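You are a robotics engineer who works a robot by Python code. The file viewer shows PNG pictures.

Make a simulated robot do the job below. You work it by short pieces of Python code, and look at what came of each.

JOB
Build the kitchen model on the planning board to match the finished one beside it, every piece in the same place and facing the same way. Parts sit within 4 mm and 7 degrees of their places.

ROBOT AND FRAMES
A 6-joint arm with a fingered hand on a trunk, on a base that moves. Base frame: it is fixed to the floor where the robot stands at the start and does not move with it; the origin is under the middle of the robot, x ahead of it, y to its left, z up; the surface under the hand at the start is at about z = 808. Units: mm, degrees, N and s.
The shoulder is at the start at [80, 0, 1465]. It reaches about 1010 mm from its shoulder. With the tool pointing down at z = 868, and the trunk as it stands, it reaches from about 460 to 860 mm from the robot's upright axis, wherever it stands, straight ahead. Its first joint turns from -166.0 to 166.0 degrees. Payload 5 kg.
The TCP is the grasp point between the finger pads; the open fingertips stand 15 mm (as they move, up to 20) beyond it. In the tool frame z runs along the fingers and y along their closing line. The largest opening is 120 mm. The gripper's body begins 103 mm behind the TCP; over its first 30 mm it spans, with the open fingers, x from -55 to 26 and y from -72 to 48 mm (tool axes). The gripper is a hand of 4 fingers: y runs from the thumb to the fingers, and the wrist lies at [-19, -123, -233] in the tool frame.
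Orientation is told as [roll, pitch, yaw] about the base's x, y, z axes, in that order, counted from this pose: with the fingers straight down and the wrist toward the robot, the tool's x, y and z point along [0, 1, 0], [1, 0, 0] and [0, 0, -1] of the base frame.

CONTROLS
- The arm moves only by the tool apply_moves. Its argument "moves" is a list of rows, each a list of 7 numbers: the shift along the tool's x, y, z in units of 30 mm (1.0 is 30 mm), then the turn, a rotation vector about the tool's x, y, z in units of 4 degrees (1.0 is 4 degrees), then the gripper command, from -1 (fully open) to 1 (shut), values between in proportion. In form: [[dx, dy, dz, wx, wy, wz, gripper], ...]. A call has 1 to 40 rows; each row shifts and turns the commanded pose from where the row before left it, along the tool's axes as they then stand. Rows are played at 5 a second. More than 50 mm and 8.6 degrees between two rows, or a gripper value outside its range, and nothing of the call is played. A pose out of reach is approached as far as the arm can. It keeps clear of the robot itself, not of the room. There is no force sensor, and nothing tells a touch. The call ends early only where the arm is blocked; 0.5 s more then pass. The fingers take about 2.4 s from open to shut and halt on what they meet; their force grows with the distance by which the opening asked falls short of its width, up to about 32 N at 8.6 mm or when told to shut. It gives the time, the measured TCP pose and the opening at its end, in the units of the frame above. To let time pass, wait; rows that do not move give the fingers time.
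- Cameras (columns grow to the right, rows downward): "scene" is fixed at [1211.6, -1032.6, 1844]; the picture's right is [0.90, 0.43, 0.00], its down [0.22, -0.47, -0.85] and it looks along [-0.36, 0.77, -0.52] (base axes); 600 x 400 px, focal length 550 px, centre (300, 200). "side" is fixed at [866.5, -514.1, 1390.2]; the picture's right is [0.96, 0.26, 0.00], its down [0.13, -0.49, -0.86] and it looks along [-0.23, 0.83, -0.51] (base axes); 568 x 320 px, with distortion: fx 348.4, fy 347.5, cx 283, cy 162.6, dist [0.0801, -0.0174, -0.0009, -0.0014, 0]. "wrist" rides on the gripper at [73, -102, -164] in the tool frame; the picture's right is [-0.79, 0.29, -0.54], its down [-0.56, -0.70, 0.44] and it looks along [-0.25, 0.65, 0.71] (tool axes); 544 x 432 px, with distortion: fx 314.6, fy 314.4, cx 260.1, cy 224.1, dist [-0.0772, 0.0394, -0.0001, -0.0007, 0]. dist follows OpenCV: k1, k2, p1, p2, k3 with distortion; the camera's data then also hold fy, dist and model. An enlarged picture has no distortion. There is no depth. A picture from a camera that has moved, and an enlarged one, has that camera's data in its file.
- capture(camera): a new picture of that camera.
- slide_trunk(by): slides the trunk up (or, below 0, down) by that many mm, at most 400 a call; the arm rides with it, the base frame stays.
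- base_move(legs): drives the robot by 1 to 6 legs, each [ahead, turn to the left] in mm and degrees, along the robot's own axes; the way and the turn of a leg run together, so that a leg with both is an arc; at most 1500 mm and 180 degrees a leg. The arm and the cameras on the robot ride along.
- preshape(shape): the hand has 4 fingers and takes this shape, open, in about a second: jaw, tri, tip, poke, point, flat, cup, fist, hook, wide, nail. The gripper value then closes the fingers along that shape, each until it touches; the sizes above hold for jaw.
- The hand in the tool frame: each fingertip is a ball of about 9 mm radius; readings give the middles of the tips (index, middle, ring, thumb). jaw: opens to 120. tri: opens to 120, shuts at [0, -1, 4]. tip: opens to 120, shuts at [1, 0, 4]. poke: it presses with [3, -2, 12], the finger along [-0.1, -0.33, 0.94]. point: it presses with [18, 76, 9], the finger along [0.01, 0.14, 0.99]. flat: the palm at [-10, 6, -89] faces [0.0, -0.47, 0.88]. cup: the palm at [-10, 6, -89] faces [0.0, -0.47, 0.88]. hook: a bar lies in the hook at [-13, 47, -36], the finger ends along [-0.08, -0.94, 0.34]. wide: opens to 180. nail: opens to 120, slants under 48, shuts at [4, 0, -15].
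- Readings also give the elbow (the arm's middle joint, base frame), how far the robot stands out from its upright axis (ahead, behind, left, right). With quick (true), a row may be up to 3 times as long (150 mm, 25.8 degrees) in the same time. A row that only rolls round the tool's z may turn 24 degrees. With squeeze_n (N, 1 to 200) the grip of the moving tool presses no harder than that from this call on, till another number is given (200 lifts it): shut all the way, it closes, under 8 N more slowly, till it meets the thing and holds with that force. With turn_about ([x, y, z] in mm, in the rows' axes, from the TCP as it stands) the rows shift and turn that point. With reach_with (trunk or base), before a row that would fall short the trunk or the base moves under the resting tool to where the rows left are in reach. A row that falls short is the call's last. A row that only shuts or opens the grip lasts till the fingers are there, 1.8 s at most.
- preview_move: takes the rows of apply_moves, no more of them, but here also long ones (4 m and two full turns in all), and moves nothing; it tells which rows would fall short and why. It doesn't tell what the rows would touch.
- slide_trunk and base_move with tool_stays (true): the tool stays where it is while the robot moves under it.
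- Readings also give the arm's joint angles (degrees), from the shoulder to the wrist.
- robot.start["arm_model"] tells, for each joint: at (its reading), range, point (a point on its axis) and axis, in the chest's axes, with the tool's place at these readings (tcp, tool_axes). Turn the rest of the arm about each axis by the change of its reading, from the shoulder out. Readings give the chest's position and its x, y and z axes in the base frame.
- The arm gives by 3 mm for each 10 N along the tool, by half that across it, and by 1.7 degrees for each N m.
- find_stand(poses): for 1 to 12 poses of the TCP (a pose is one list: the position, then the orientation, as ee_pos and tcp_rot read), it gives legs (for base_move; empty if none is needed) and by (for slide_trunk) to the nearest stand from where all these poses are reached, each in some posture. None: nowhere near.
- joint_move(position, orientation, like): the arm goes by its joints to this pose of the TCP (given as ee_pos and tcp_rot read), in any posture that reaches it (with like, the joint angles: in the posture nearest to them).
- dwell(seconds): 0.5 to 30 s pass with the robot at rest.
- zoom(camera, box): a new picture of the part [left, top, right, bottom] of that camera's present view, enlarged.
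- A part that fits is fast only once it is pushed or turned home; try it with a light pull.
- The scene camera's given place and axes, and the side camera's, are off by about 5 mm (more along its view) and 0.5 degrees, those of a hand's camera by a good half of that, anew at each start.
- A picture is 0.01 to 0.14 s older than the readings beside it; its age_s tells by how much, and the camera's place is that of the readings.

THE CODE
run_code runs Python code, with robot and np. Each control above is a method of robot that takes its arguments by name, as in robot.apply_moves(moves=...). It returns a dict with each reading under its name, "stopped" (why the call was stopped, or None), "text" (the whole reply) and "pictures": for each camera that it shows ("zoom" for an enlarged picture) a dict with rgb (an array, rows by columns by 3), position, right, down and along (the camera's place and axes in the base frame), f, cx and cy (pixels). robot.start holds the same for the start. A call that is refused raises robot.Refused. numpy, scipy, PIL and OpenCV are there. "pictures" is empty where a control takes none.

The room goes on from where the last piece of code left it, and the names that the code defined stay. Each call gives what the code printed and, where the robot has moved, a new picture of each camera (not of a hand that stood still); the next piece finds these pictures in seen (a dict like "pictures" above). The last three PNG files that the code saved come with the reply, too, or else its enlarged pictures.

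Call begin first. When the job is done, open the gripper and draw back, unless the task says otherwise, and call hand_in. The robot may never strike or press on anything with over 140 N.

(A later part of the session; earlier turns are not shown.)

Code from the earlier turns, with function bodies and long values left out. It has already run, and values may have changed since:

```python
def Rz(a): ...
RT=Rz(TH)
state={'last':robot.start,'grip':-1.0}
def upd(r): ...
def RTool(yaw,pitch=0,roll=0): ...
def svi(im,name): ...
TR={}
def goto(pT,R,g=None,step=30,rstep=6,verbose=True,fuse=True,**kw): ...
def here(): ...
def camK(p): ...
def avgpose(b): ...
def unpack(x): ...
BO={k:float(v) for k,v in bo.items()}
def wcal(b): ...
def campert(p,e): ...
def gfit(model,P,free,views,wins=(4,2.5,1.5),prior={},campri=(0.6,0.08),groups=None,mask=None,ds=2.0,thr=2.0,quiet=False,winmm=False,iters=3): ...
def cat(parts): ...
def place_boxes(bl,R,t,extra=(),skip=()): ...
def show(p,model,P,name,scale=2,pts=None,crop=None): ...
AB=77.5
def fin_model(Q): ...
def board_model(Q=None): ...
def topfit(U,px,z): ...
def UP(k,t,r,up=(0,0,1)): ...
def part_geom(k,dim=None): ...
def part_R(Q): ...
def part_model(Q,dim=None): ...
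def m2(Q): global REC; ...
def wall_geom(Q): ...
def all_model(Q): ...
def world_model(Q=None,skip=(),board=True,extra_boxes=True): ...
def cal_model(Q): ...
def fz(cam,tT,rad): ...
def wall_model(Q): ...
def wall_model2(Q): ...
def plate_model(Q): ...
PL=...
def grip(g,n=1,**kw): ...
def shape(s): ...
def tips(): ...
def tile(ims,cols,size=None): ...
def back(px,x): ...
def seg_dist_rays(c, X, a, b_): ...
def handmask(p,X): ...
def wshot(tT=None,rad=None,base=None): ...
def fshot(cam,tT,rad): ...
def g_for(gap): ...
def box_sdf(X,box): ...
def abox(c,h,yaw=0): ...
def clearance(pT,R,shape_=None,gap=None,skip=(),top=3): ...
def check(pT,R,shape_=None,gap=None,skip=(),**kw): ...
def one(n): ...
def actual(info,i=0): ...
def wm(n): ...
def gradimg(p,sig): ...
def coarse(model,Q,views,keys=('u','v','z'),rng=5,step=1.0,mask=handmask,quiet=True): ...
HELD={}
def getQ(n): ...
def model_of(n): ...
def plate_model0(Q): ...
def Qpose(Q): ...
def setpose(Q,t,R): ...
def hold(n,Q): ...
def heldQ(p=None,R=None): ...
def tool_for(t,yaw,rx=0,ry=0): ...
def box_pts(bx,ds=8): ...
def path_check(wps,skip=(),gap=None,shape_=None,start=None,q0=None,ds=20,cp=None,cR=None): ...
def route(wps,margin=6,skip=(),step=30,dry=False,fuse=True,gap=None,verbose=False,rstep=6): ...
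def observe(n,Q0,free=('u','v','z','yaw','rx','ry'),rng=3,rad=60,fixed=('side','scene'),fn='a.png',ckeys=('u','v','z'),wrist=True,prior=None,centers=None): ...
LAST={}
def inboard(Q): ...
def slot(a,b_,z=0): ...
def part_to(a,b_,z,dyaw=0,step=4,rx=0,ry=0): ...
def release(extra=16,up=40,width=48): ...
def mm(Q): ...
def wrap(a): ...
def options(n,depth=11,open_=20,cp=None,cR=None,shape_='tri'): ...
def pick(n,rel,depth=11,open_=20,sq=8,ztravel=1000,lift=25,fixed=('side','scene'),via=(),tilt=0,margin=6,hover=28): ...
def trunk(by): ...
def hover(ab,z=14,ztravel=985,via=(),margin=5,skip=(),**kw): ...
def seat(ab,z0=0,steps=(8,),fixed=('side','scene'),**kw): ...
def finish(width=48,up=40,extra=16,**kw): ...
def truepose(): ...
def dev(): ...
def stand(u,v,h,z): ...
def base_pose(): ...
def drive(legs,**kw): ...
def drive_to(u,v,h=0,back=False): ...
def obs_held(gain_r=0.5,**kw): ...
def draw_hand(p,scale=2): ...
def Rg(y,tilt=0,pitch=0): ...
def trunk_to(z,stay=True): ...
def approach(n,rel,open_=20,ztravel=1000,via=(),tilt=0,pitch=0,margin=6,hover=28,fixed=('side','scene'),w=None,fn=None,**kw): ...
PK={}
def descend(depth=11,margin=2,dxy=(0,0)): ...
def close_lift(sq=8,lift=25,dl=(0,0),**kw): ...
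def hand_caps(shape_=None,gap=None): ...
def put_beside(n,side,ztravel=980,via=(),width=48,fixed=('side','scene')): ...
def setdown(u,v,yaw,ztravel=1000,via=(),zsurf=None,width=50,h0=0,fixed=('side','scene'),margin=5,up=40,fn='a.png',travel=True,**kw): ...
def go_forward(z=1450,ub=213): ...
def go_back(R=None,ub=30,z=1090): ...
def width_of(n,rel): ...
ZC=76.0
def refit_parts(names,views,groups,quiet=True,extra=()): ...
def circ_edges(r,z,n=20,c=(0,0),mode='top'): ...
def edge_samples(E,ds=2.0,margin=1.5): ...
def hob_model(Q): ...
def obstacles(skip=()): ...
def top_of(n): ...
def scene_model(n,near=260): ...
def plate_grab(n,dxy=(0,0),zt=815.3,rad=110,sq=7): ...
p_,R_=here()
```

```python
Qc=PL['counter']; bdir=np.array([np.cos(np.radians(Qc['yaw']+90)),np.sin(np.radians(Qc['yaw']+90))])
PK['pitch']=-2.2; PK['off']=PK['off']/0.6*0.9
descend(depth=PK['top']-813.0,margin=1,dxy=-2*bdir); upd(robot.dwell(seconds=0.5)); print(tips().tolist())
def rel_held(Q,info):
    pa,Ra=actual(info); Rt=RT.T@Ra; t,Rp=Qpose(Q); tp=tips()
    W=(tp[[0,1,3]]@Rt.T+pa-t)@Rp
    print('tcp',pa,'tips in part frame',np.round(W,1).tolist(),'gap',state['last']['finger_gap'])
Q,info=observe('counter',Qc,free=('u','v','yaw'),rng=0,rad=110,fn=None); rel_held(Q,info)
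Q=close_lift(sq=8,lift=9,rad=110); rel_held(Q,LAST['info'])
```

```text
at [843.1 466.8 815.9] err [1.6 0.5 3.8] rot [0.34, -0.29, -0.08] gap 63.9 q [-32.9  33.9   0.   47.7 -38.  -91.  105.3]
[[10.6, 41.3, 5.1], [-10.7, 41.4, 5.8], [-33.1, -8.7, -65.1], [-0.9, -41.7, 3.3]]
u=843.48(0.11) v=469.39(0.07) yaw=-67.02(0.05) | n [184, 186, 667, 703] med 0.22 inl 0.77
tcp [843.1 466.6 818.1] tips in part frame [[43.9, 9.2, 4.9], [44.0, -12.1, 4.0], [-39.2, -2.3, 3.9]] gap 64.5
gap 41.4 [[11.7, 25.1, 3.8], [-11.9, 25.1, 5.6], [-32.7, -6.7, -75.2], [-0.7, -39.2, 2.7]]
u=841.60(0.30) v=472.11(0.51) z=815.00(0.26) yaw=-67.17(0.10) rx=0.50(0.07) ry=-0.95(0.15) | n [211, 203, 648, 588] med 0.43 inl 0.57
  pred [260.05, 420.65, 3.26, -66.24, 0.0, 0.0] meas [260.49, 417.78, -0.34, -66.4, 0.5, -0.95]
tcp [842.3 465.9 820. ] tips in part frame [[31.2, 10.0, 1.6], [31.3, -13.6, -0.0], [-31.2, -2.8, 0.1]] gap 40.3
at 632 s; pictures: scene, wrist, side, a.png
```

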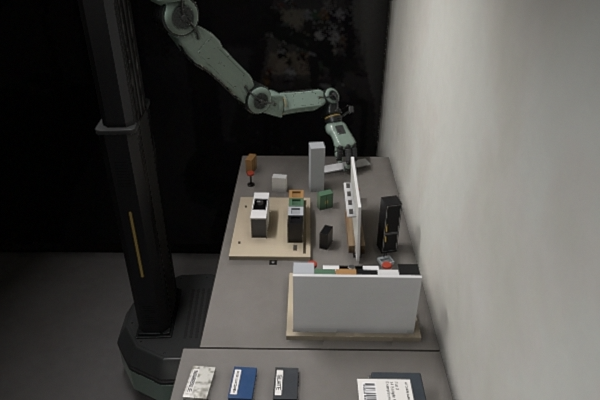

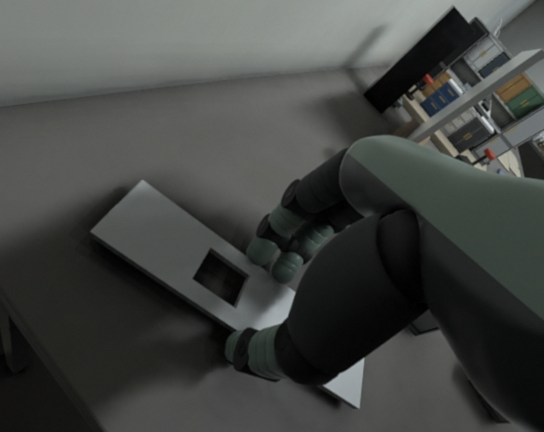

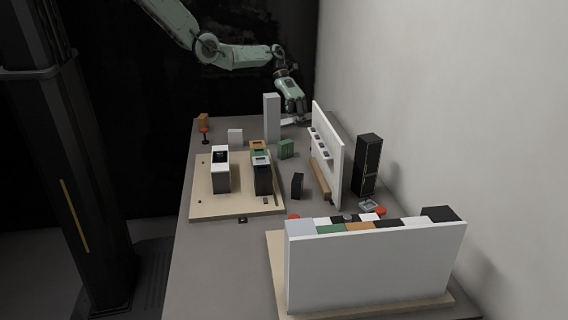

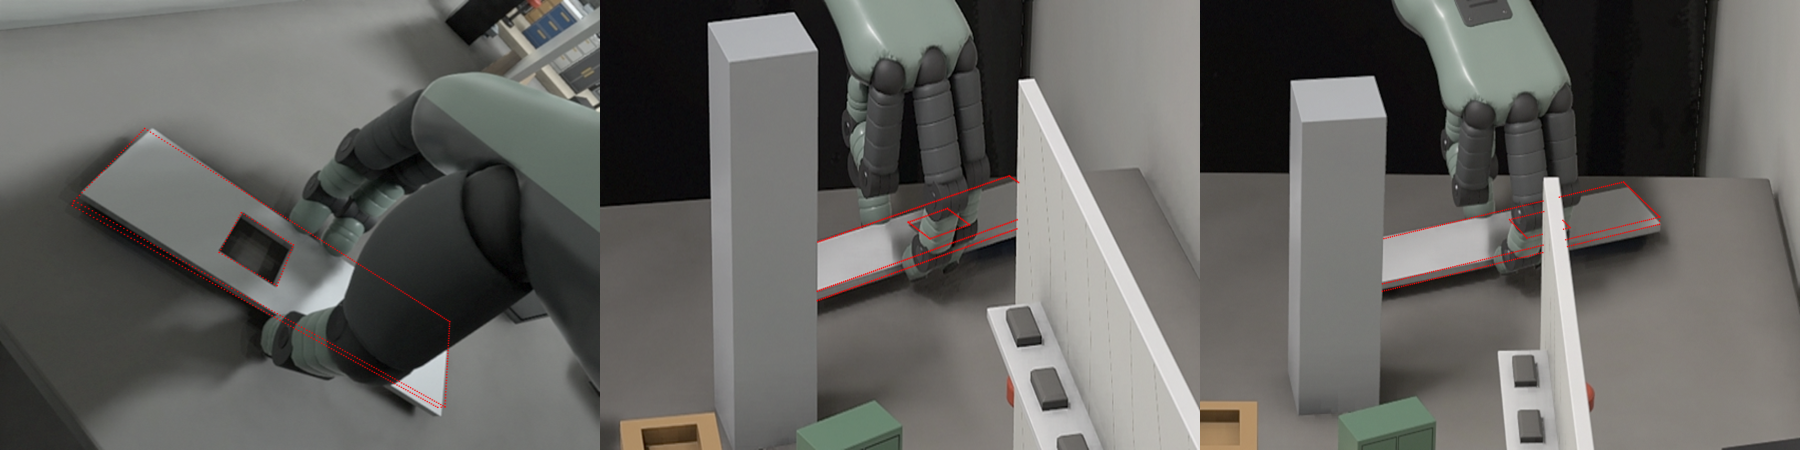

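```python
Q0=dict(heldQ(),rx=0,ry=0)
m,m1=scene_model('counter'); V=LAST['V']
Q1=coarse(m1,Q0,V[1:],keys=('z','rx','v'),rng=(5,6,4),step=(1,0.5,1),quiet=False)
Q1=coarse(m1,Q1,V[1:],keys=('u','ry','yaw','z'),rng=(3,6,1.5,2),step=(1,2,0.5,1),quiet=False)
Q,info=gfit(m,Q1,['u','v','z','yaw','rx','ry'],V,wins=(1.6,1,0.7),groups=[0,0,-1,-1],mask=handmask,winmm=True,ds=1.5)
rel_held(Q,info); svi(tile([show(c,m1,Q,None) for c in info['cams'][1:]],2,(800,600)),'a.png')
```

```text
coarse [-1. -1. -1.] 224.8 103.3
coarse [ 1.  0. -1.  0.] 244.2 134.5
u=842.22(0.20) v=472.07(0.48) z=813.70(0.25) yaw=-68.70(0.10) rx=-0.32(0.06) ry=-0.04(0.10) | n [231, 222, 669, 671] med 0.33 inl 0.69
tcp [843.2 466.  819.4] tips in part frame [[30.9, 11.1, 3.0], [31.6, -12.5, 1.0], [-31.2, -3.4, 0.2]] gap 40.3
at 632 s; pictures: a.png
```

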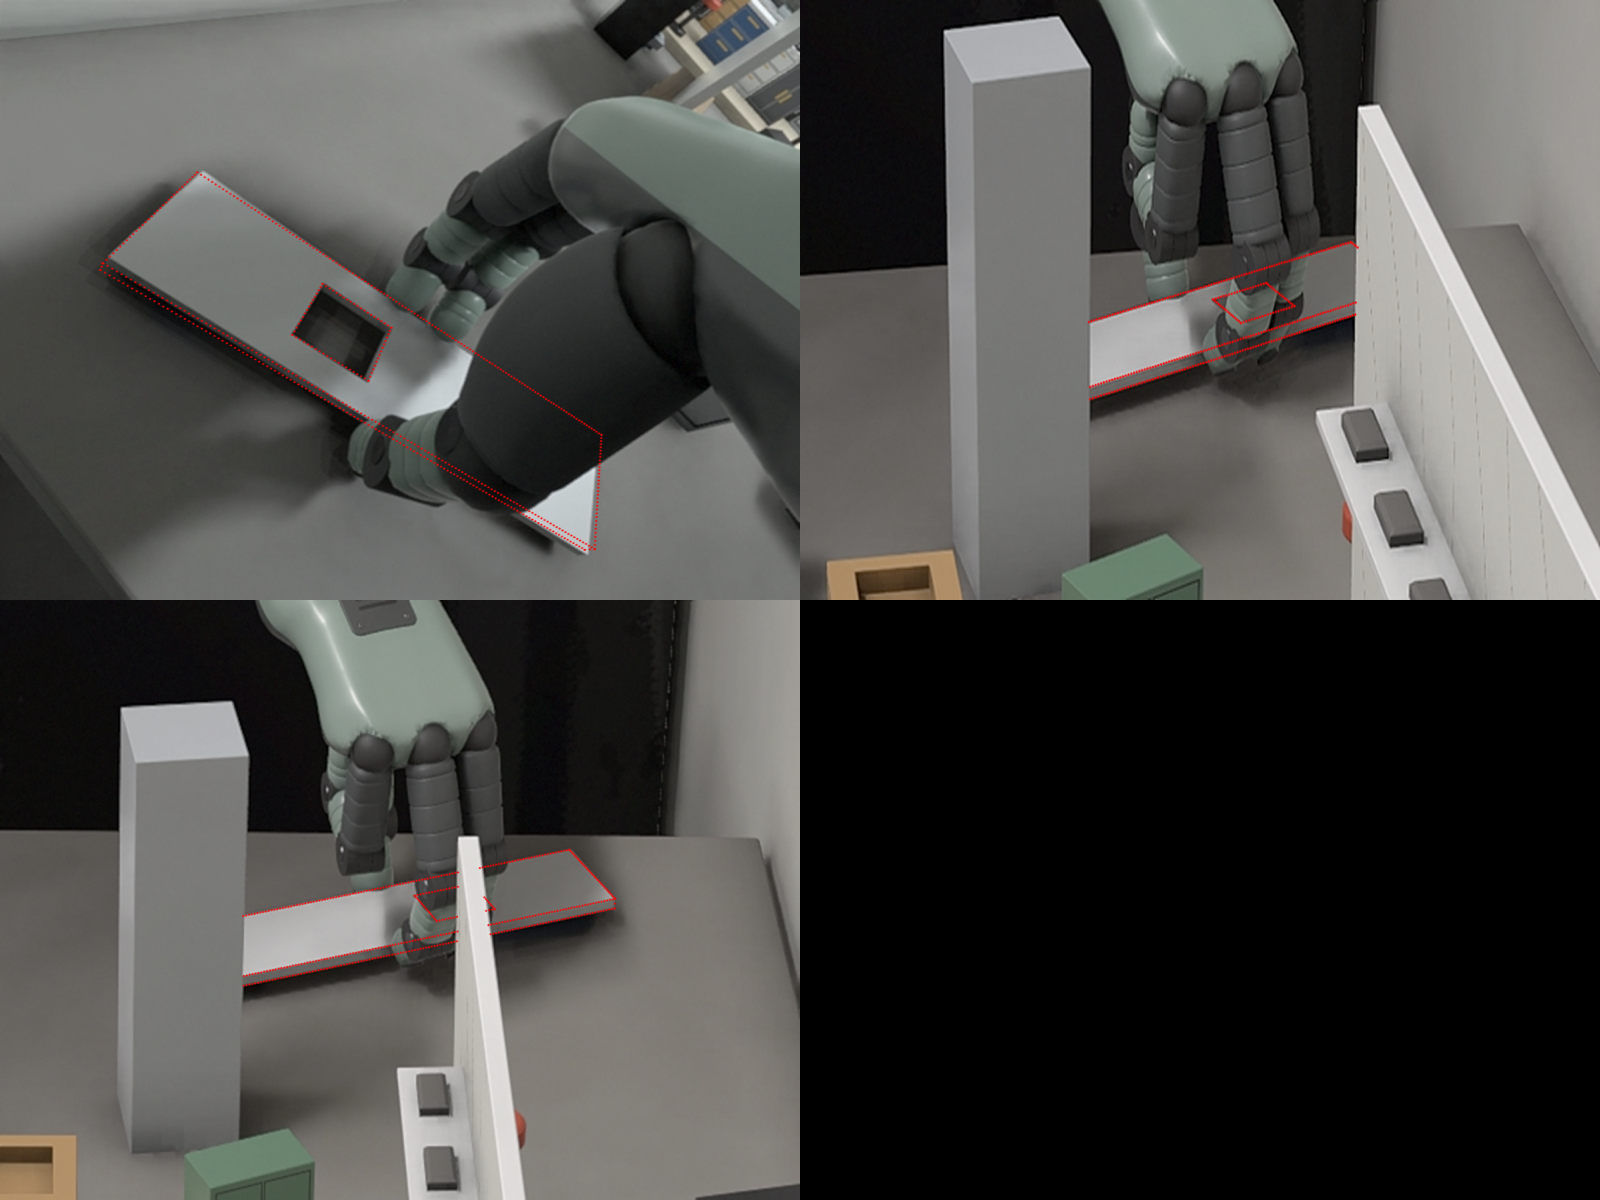

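```python
hold('counter',Q)
def quickpose(n,Q0,rad=110,free=('u','v','z','yaw','rx','ry'),keys=('yaw','u','v'),rng=(2.5,2,2),step=(0.5,1,1)):
    b=wshot(); z=wshot(model_of(n)(Q0)[1][0][0],rad,b); mo=model_of(n)
    if 'ref' in QP:
        for k in('position','right','down','along','avg'): z[k]=QP['ref'][k]
    else: QP['ref']=z
    Q1=coarse(mo,Q0,[z],keys=keys,rng=rng,step=step)
    Q,info=gfit(mo,Q1,list(free),[z],wins=(1.6,1,0.7),mask=handmask,winmm=True,ds=1.5,campri=None,quiet=True,prior={'rx':1,'ry':1,'z':1})
    return Q,info
QP={}; Qq=Q
for i in range(10):
    r=grip(1); Qq,inf=quickpose('counter',Qq); print(r['t'],np.round([Qq[k] for k in('u','v','z','yaw','rx','ry')],2).tolist(),round(inf['inl'],2),r['finger_gap'],tips()[[0,1,3]].tolist())
```

```text
632.8 [841.29, 471.73, 813.38, -68.64, 0.52, 1.41] 0.82 40.8 [[11.7, 25.1, 3.8], [-11.8, 25.0, 5.6], [-1.1, -37.9, 3.0]]
633.3 [840.5, 474.39, 813.9, -68.74, 0.18, -0.1] 0.63 36.6 [[11.4, 21.8, 4.4], [-10.7, 23.8, 5.0], [-1.1, -34.2, 3.3]]
633.5 [840.43, 474.96, 814.1, -69.39, -0.46, -0.58] 0.58 36.5 [[11.4, 21.8, 4.4], [-10.7, 23.8, 5.0], [-1.1, -34.2, 3.3]]
633.8 [840.45, 474.95, 814.19, -69.75, -1.01, -0.65] 0.63 36.1 [[11.4, 21.8, 4.4], [-10.7, 23.8, 5.0], [-1.1, -34.2, 3.3]]
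634.3 [840.52, 474.86, 814.11, -69.77, -1.09, -0.7] 0.65 35.9 [[11.4, 21.8, 4.4], [-10.7, 23.8, 5.0], [-1.1, -34.2, 3.3]]
634.6 [840.56, 474.77, 814.01, -69.76, -1.12, -0.82] 0.64 35.6 [[11.4, 21.8, 4.4], [-10.7, 23.8, 5.0], [-1.1, -34.2, 3.3]]
634.9 [840.46, 474.8, 814.09, -69.65, -1.02, -0.77] 0.61 35.6 [[11.4, 21.8, 4.4], [-10.7, 23.8, 5.0], [-1.1, -34.2, 3.3]]
635.2 [840.45, 474.77, 814.08, -69.62, -0.97, -0.7] 0.64 35.6 [[11.4, 21.8, 4.4], [-10.7, 23.8, 5.0], [-1.1, -34.2, 3.3]]
635.5 [840.45, 474.82, 814.09, -69.68, -1.02, -0.76] 0.63 35.6 [[11.4, 21.8, 4.4], [-10.7, 23.8, 5.0], [-1.1, -34.2, 3.3]]
635.8 [840.43, 474.85, 814.13, -69.71, -1.08, -0.8] 0.62 35.6 [[11.4, 21.8, 4.4], [-10.7, 23.8, 5.0], [-1.1, -34.2, 3.3]]
at 636 s; pictures: scene, wrist, side, 1168_zoom.png, 1171_zoom.png, 1174_zoom.png
```

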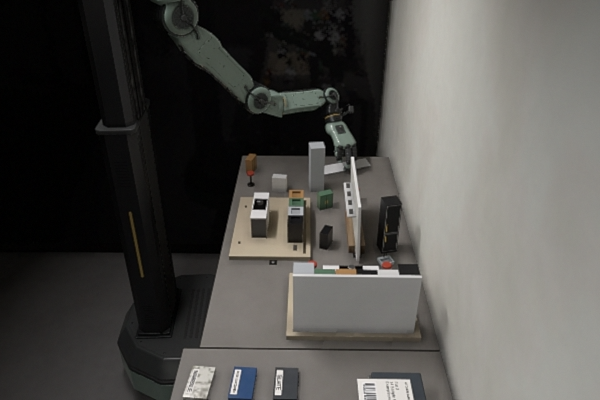

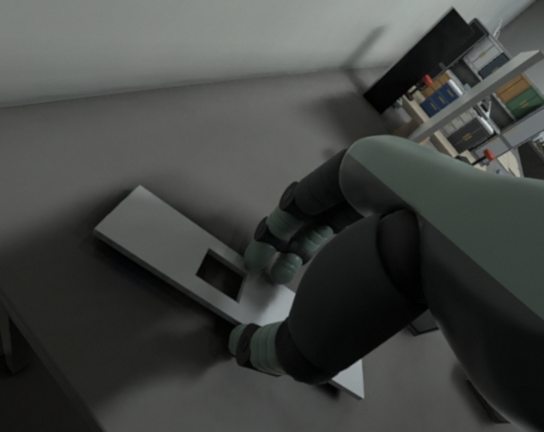

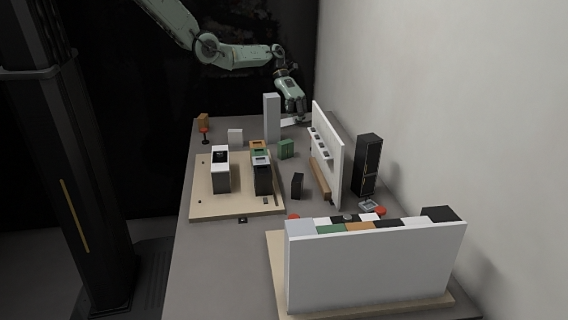

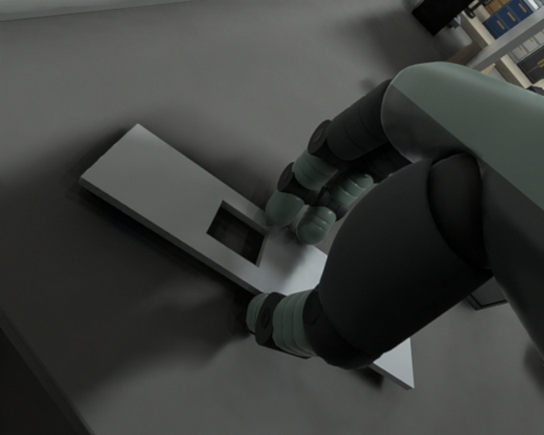

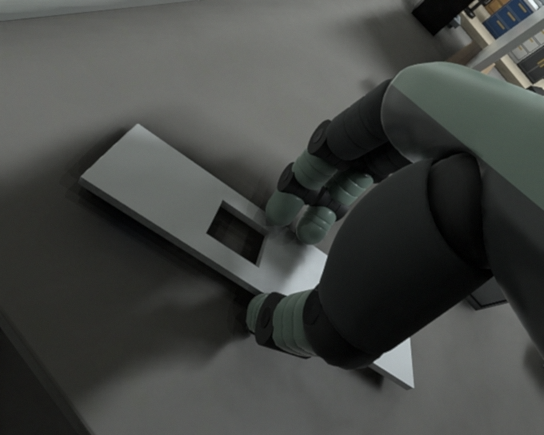

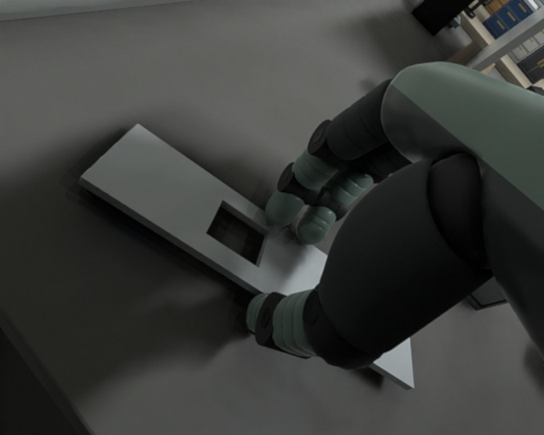

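```python
HELD.clear(); grip(g_for(66)); upd(robot.dwell(seconds=0.5))
p_,R_=here(); goto(p_+[0,0,20],Rg(-67.5,0,-0.5),fuse=False); upd(robot.dwell(seconds=0.5))
Qc.update(z=809.6,rx=0,ry=0,u=841.5,v=472,yaw=-68.5)
Q,info=observe('counter',Qc,free=('u','v','yaw'),ckeys=('u','v','yaw'),rng=(5,5,3),rad=110); Qc.update(Q); off=actual(info)[0]-here()[0]; print(off,np.array(state['last']['ee_pos'])-TR['p'])
# direct look at tip heights, from the side camera
```

```text
at [841.7 466.2 841.2] err [ 0.2 -0.1  0.1] rot [0.04, -0.09, -0.1] gap 66.7 q [-32.3  32.3   0.   55.4 -36.7 -95.7 101.4]
u=841.70(0.13) v=471.36(0.07) yaw=-68.82(0.05) | n [286, 324, 747, 762] med 0.16 inl 0.81
[0.6 1.7 0.8] [0.3 0.2 0.6]
at 639 s; pictures: scene, wrist, side, a.png
```

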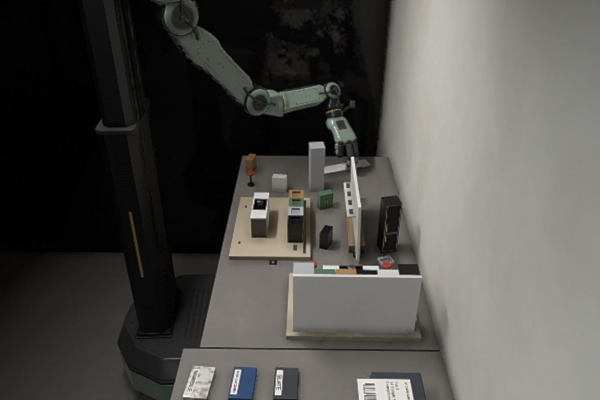

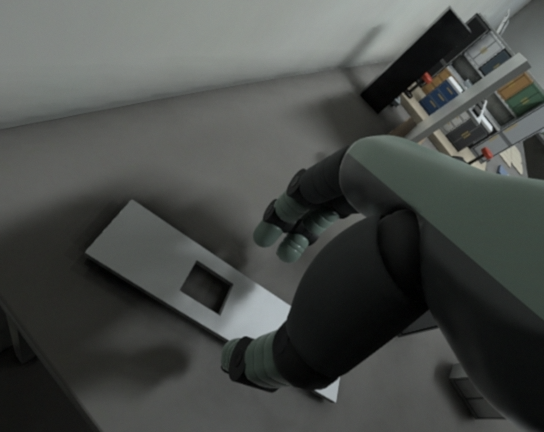

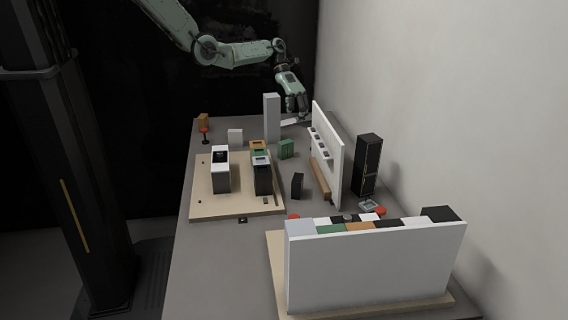

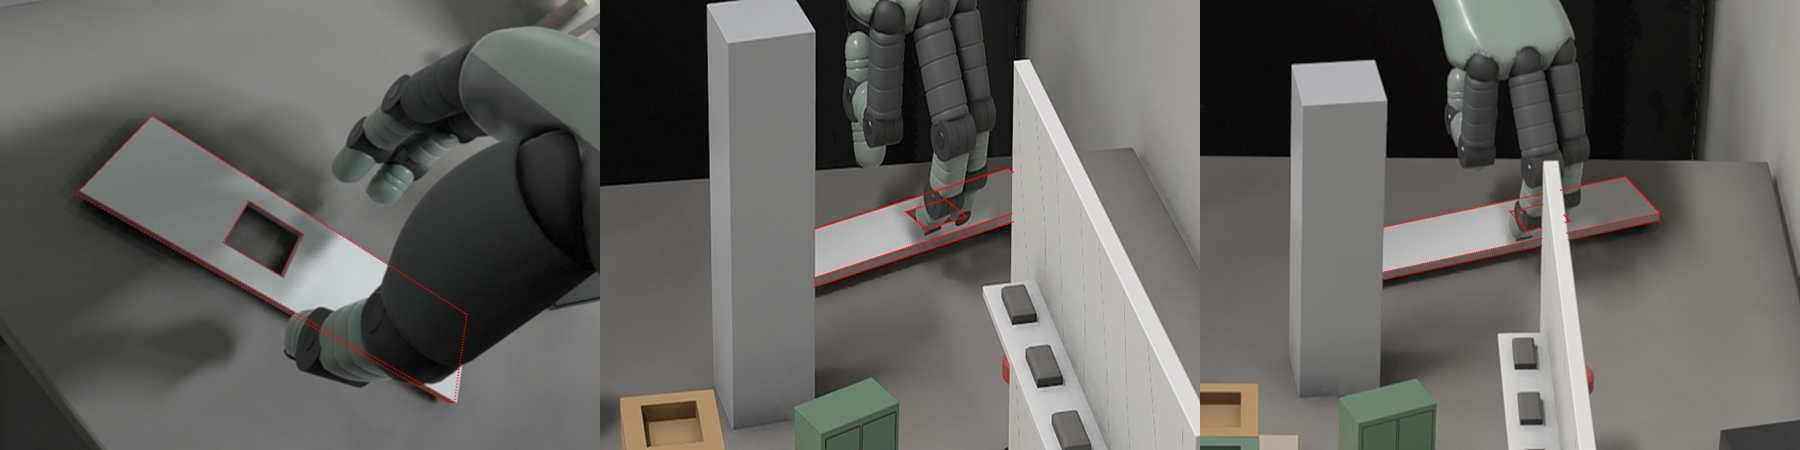

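```python
def tipdist():
    tp=tips(); return round(float((tp[0,1]+tp[1,1])/2-tp[3,1]),1)
grip(g_for(59))
PK.update(pitch=-0.5,off=off/0.6*0.9); bdir=np.array([np.cos(np.radians(Qc['yaw']+90)),np.sin(np.radians(Qc['yaw']+90))])
descend(depth=PK['top']-813.3,margin=0,dxy=-2*bdir); upd(robot.dwell(seconds=0.5)); print(tips().tolist())
Q=close_lift(sq=5,lift=9,rad=110); rel_held(Q,LAST['info'])
QP={}; Qq=Q
for i in range(10):
    r=upd(robot.dwell(seconds=1)); Qq,inf=quickpose('counter',Qq); print(r['t'],np.round([Qq[k] for k in('u','v','z','yaw','rx','ry')],2).tolist(),round(inf['inl'],2),r['finger_gap'],tipdist())
svi(show(QP['ref'],plate_model0,Qq,None,1),'b.png')
```

```text
at [840.3 468.4 814.8] err [0.6 0.1 2.2] rot [0.13, -0.06, -0.08] gap 59.7 q [-32.6  34.1   0.   47.7 -36.2 -91.9 106.3]
[[11.1, 39.3, 4.5], [-9.9, 38.8, 4.8], [-32.9, -7.6, -64.6], [0.2, -39.0, 2.4]]
gap 45.0 [[11.2, 27.8, 4.1], [-10.8, 28.4, 4.6], [-32.7, -8.2, -70.2], [-1.9, -37.7, 3.5]]
u=839.60(0.15) v=473.47(0.46) z=816.48(0.23) yaw=-69.07(0.08) rx=0.08(0.05) ry=-0.66(0.09) | n [272, 260, 673, 644] med 0.21 inl 0.80
  pred [259.19, 420.56, 3.26, -68.05, -0.0, 0.0] meas [258.48, 419.12, 1.13, -68.3, 0.08, -0.66]
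tcp [838.3 469.2 822.2] tips in part frame [[31.3, 8.6, 1.5], [32.0, -13.4, 1.1], [-32.3, -3.2, 2.5]] gap 44.7
646.3 [839.27, 472.24, 816.45, -68.11, -1.26, 0.69] 0.83 44.2 62.9
647.3 [839.24, 472.37, 816.48, -68.09, -1.49, 0.75] 0.82 44.2 62.9
648.3 [839.48, 472.35, 816.55, -68.51, -1.53, 0.94] 0.81 44.2 63.5
649.3 [839.45, 472.41, 816.67, -68.51, -1.54, 1.0] 0.82 44.2 63.5
650.3 [839.45, 472.42, 816.68, -68.53, -1.58, 0.99] 0.82 44.2 63.5
651.3 [839.44, 472.44, 816.74, -68.54, -1.6, 1.01] 0.82 44.2 63.5
652.3 [839.45, 472.43, 816.72, -68.54, -1.59, 1.0] 0.82 44.2 63.5
653.3 [839.46, 472.41, 816.67, -68.53, -1.58, 0.99] 0.81 44.2 63.5
654.3 [839.47, 472.39, 816.62, -68.52, -1.56, 0.96] 0.81 44.2 63.5
655.3 [839.47, 472.4, 816.64, -68.52, -1.55, 0.98] 0.81 44.2 63.5
at 655 s; pictures: scene, wrist, side, a.png, b.png
```

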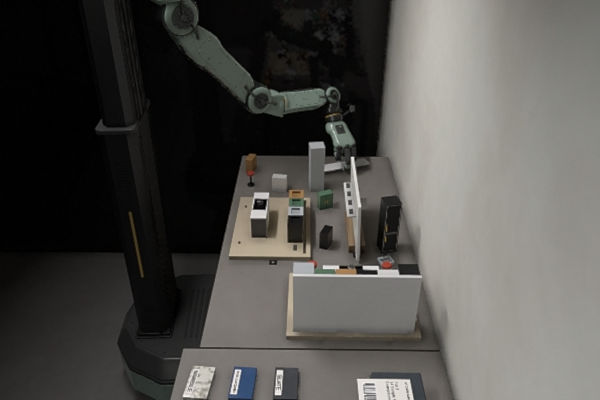

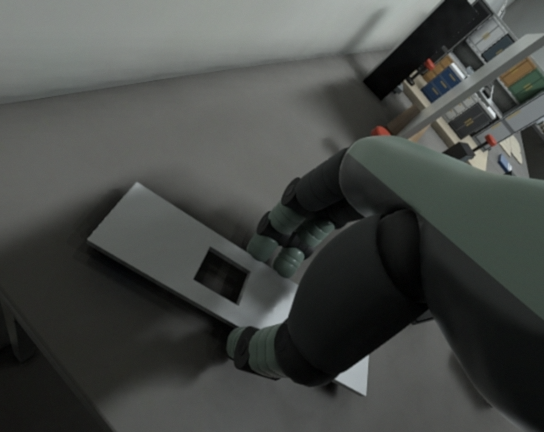

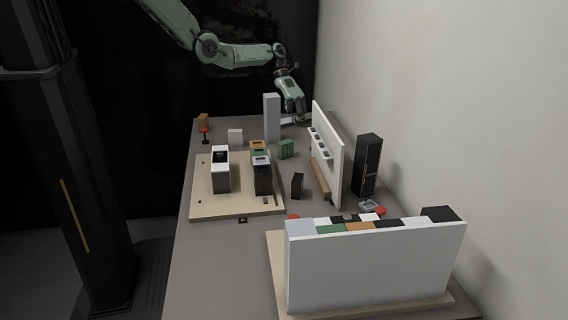

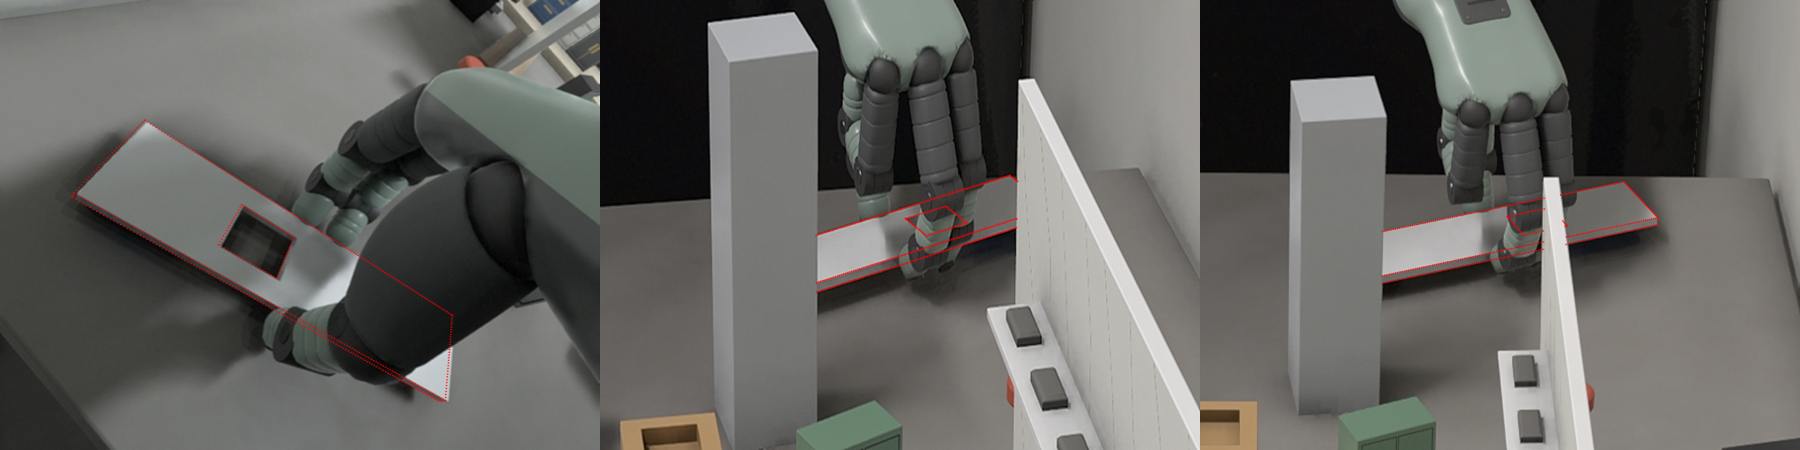

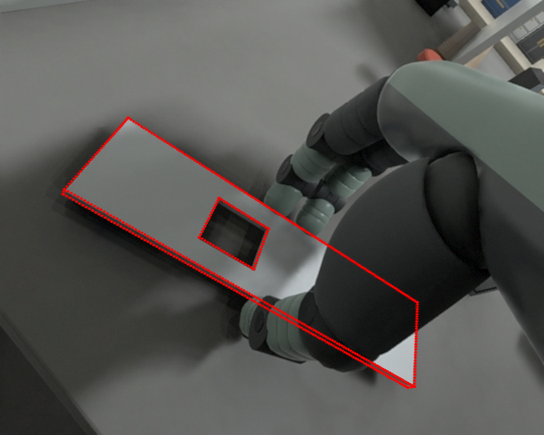

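```python
hold('counter',Qq)
p0_,R0__=here(); out=[]
for k in range(4):
    for d,y in(((0,0,8),0),((0,0,1),0),((-20,0,2),6),((0,0,1),0)):
        r=goto(p0_+d,Rz(y)@R0__,fuse=False,verbose=False); out.append((r['finger_gap'],tipdist()))
        if r['finger_gap']<40: break
    r=grip(1); out.append((r['finger_gap'],tipdist()))
    if r['finger_gap']<40: break
print(out); upd(robot.dwell(seconds=1))
Q=obs_held(gain_r=1,rng=2,rad=110); rel_held(Q,LAST['info'])
```

```text
[(44.2, 63.5), (44.2, 63.5), (44.2, 63.5), (44.2, 63.5), (44.2, 63.5), (44.2, 63.5), (44.2, 63.5), (44.2, 63.5), (44.2, 63.5), (44.2, 63.5), (44.2, 63.5), (44.2, 63.5), (44.2, 63.5), (44.2, 63.5), (44.2, 63.5), (44.2, 63.5), (44.2, 63.5), (44.2, 63.5), (44.2, 63.5), (44.2, 63.5)]
u=839.37(0.15) v=473.69(0.45) z=816.30(0.23) yaw=-68.70(0.08) rx=-1.24(0.05) ry=-0.28(0.09) | n [299, 298, 685, 656] med 0.20 inl 0.79
  pred [258.36, 418.04, 2.3, -67.75, -1.55, 0.98] meas [258.24, 419.33, 0.96, -67.93, -1.24, -0.28]
tcp [838.8 469.8 822.4] tips in part frame [[30.9, 9.0, 1.9], [32.1, -13.6, 2.1], [-32.0, -2.6, 3.1]] gap 44.2
at 673 s; pictures: scene, wrist, side, a.png
```

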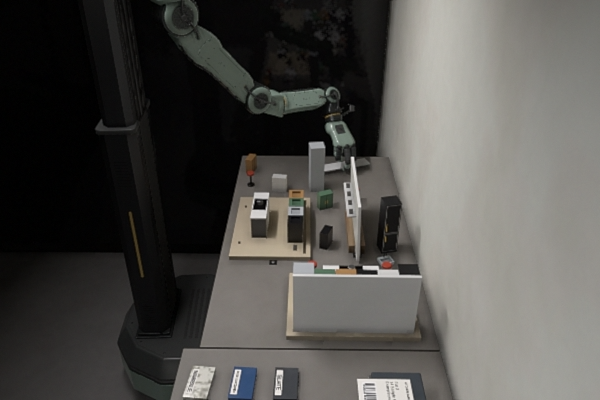

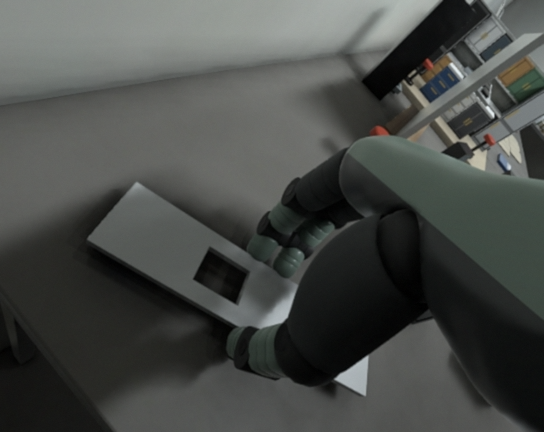

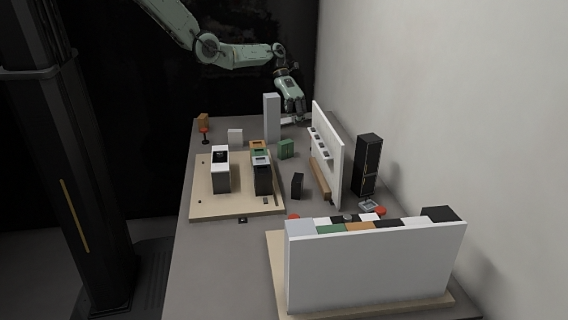

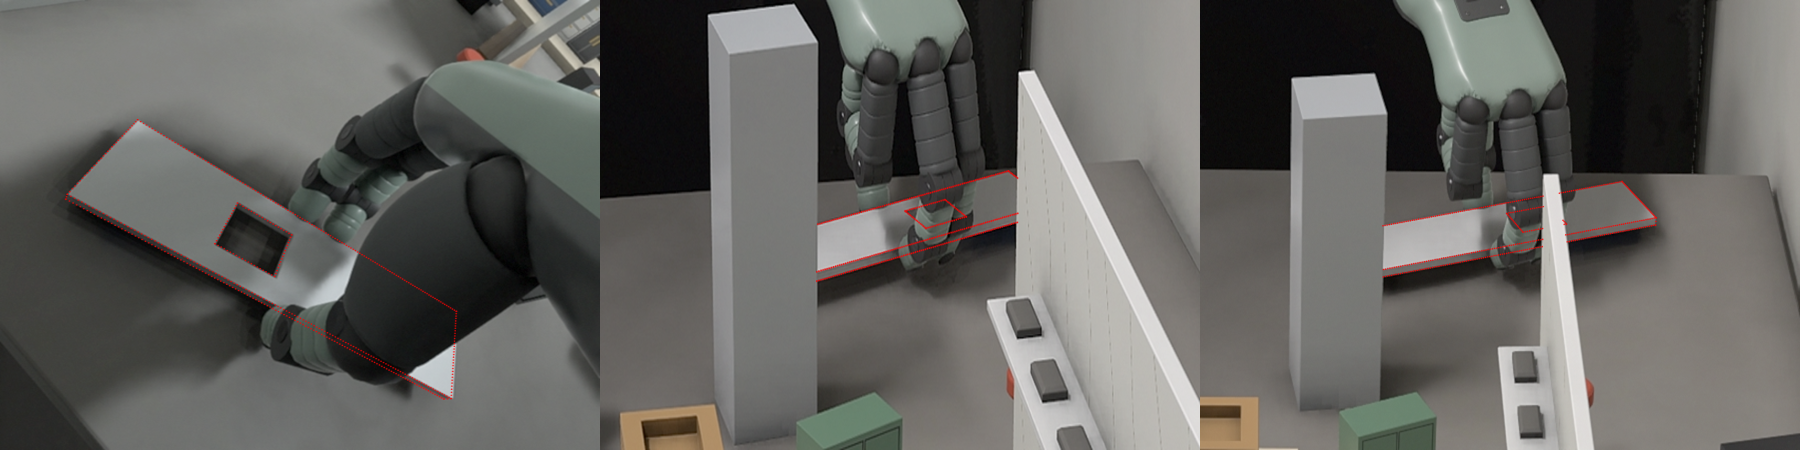

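```python
p_,R_=here()
w1=[tool_for([800,470,828],-68),tool_for([640,460,828],-45),tool_for([610,450,828],-15)]
print(path_check(w1,skip=()))
s=stand(214,234,2.8,1545); c=path_check(w1)
w2=[tool_for([600,450,925],0),tool_for([595,100,925],0),tool_for(slot(AB,0,108),BO['yaw']),tool_for(slot(AB,0,92),BO['yaw'])]
print(path_check(w2,start=w1[-1],q0=c['q'],**s))
```

```text
{'e': 0.0, 'dq': np.float64(9.0), 'clear': [(14.0, 'hand', 'table', 0), (16.2, 'held', 'table', 0), (30.2, 'held', 'wwhite', 2), (48.7, 'hand', 'tgrey', 1)], 'q': array([-45.4, -12. ,   0. , 112.6, -32.5, -82.1,  62.8]), 'q6': (np.float64(-100.9), np.float64(-82.1)), 'elb': np.float64(58.3)}
{'e': 0.0, 'dq': np.float64(12.7), 'clear': [(13.0, 'hand', 'dish', 3), (13.2, 'hand', 'green', 3), (16.0, 'held', 'dish', 3), (16.0, 'held', 'green', 3)], 'q': array([ 43.4,  -9.1,   0. , 107. ,  25.1, -70.1, -42. ]), 'q6': (np.float64(-72.6), np.float64(-58.6)), 'elb': np.float64(101.3)}
at 673 s; pictures: none, as the robot has not moved
```

```python
def slow(wps,step=12,rstep=3,gapmin=40,**kw):
    for w in wps:
        route([w],step=step,rstep=rstep,**kw)
        if state['last']['finger_gap']<gapmin: raise RuntimeError('grip changed')
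slow([tool_for([800,470,830],-68),tool_for([660,460,832],-45)])
drive([[-160,0]],tool_stays=True); print(state['last']['finger_gap'])
trunk_to(1520); print(state['last']['finger_gap'])
Q=obs_held(gain_r=1,rng=4,rad=110); rel_held(Q,LAST['info'])
```

```text
at [799.5 465.9 835.2] err [-0.8  1.4 -1. ] rot [-0.13, 0.1, 0.03] gap 44.2 q [-34.8  25.4   0.   66.1 -36.7 -99.7 102.2]
at [662.8 454.6 837.9] err [ 0.4 -0.4 -0.3] rot [-0.37, -0.16, 0.03] gap 44.2 q [-45.    1.6   0.   99.5 -38.1 -99.4  86. ]
base [  53.5  225.6 1448. ] 2.6 [-46.9, 228.2, 27.4] tcp [661.6 455.  837.8]
44.1
chest [-46.6, 227.7, 1517.2] tcp [663.1 455.5 837.8] [-32.3, 21.6, 0.0, 60.7, -37.7, -76.9, 87.5]
44.1
u=660.92(0.11) v=461.06(0.31) z=832.05(0.15) yaw=-44.81(0.07) rx=-0.48(0.06) ry=-0.23(0.09) | n [370, 321, 1071, 1070] med 0.31 inl 0.71
  pred [79.83, 403.73, 16.19, -44.2, -0.04, -0.28] meas [79.98, 404.3, 16.7, -44.04, -0.48, -0.23]
tcp [662.4 457.1 837.6] tips in part frame [[31.2, 9.3, 1.4], [32.6, -13.3, 1.5], [-31.6, -2.4, 2.7]] gap 44.1
at 683 s; pictures: scene, wrist, side, a.png
```

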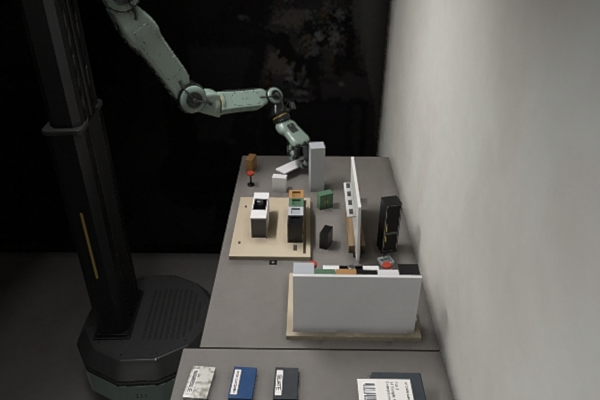

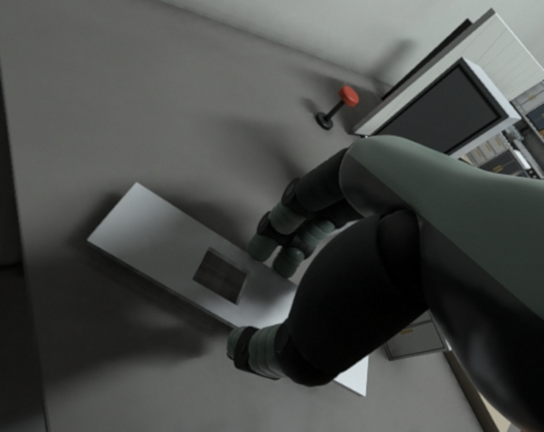

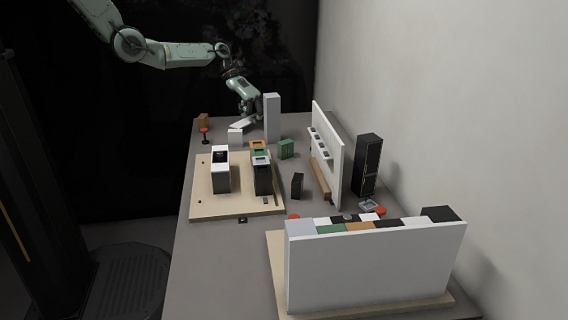

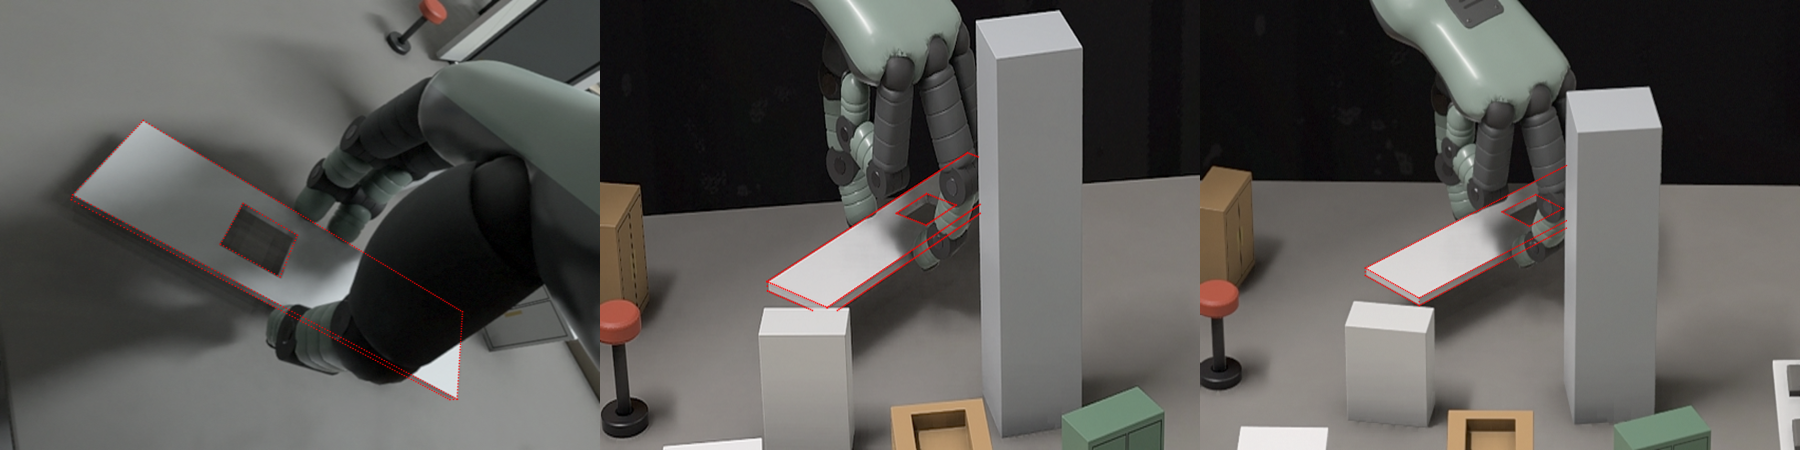

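```python
tgt=(76.7,0.2)
slow([tool_for([610,450,835],-15),tool_for([597,450,915],0),tool_for([597,200,920],0),tool_for([600,100,920],0),tool_for(slot(*tgt,104),BO['yaw']),tool_for(slot(*tgt,ZC+15),BO['yaw'])])
upd(robot.dwell(seconds=0.5)); Q=obs_held(rng=4,rad=110)
```

```text
at [613.1 446.5 842. ] err [-1.6  0.3  1.3] rot [0.16, 0.13, -0.01] gap 44.1 q [-29.5   5.8   0.   83.6 -28.4 -64.2  54.9]
at [601.5 447.2 921.3] err [-1.  -0.4  0.6] rot [0.02, 0.06, 0.19] gap 44.1 q [-26.4   2.3   0.  100.9 -16.9 -69.9  30.8]
at [603.8 195.9 925.8] err [ 1.3 -1.7  0.1] rot [0.12, 0.16, 0.09] gap 44.1 q [ 12.5  -3.7   0.  108.4   7.9 -68.3  -9.7]
at [606.1  95.3 926.8] err [ 0.6 -2.3  1.1] rot [0.12, 0.16, -0.01] gap 44.1 q [ 27.4   0.9   0.  103.6  16.8 -71.1 -24.6]
at [658.1  54.4 924. ] err [ 0.5 -0.2 -1.1] rot [0.13, 0.36, -0.14] gap 44.1 q [ 29.1   9.9   0.   92.3  17.5 -69.3 -26.1]
at [658.2  54.3 912.5] err [ 0.5 -0.2  0.4] rot [0.03, 0.36, -0.14] gap 44.1 q [ 29.1   9.8   0.   90.2  17.8 -67.2 -26.8]
u=654.37(0.06) v=56.12(0.07) z=906.24(0.08) yaw=-0.97(0.04) rx=-0.06(0.04) ry=-0.03(0.14) | n [1082, 1095, 1451, 1400] med 0.30 inl 0.65
  pred [76.77, 0.17, 91.07, -0.02, 0.0, 0.05] meas [78.87, -0.69, 90.9, -0.2, -0.06, -0.03]
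at 697 s; pictures: scene, wrist, side, a.png
```

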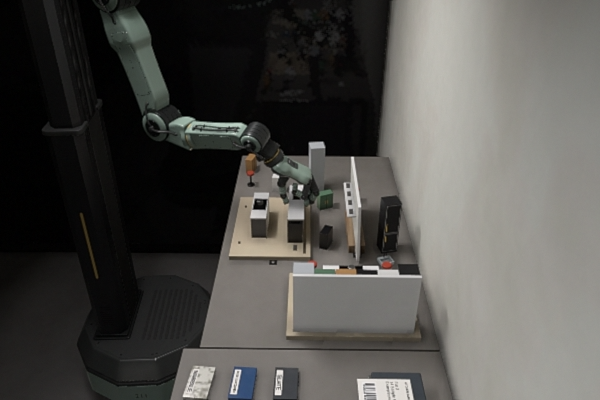

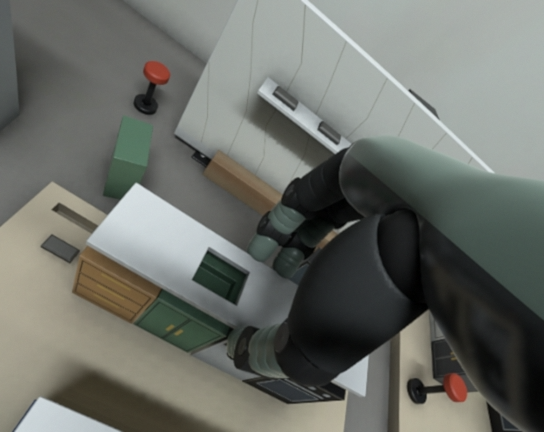

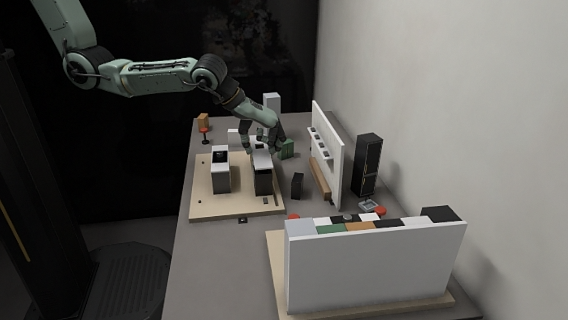

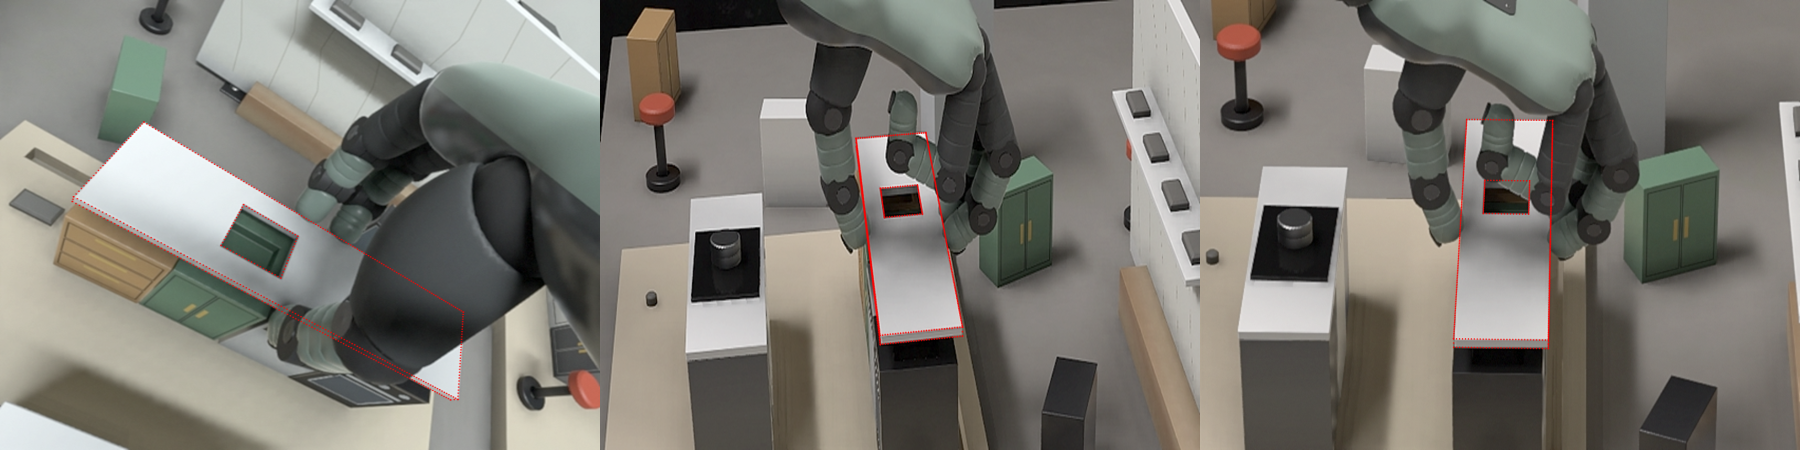

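```python
part_to(*tgt,ZC+8,step=5); Q=obs_held(rng=2,rad=110,fn=None)
part_to(*tgt,ZC+2.5,step=3); Q=obs_held(rng=2,rad=110,fn=None)
if inboard(Q)[2]<ZC+4:
    part_to(*tgt,ZC-0.3,step=3); Q=obs_held(rng=2,rad=110)
```

```text
u=652.08(0.05) v=56.76(0.08) z=899.52(0.08) yaw=-0.92(0.04) rx=-0.04(0.04) ry=0.07(0.14) | n [1041, 1056, 1376, 1424] med 0.29 inl 0.67
  pred [76.7, 0.2, 84.0, 0.0, 0.0, 0.0] meas [76.58, -0.08, 84.18, -0.15, -0.04, 0.07]
u=651.52(0.06) v=57.38(0.08) z=893.36(0.08) yaw=-1.06(0.04) rx=-0.25(0.04) ry=-0.05(0.14) | n [1044, 1025, 1312, 1440] med 0.28 inl 0.68
  pred [76.7, 0.2, 78.5, 0.0, -0.0, 0.0] meas [76.0, 0.54, 78.02, -0.29, -0.25, -0.05]
u=652.53(0.05) v=57.15(0.08) z=892.09(0.08) yaw=-0.78(0.04) rx=-0.06(0.04) ry=0.50(0.12) | n [1073, 1039, 1346, 1415] med 0.29 inl 0.66
  pred [76.7, 0.2, 75.7, 0.0, 0.0, 0.0] meas [77.02, 0.32, 76.75, -0.01, -0.06, 0.5]
at 701 s; pictures: scene, wrist, side, a.png
```

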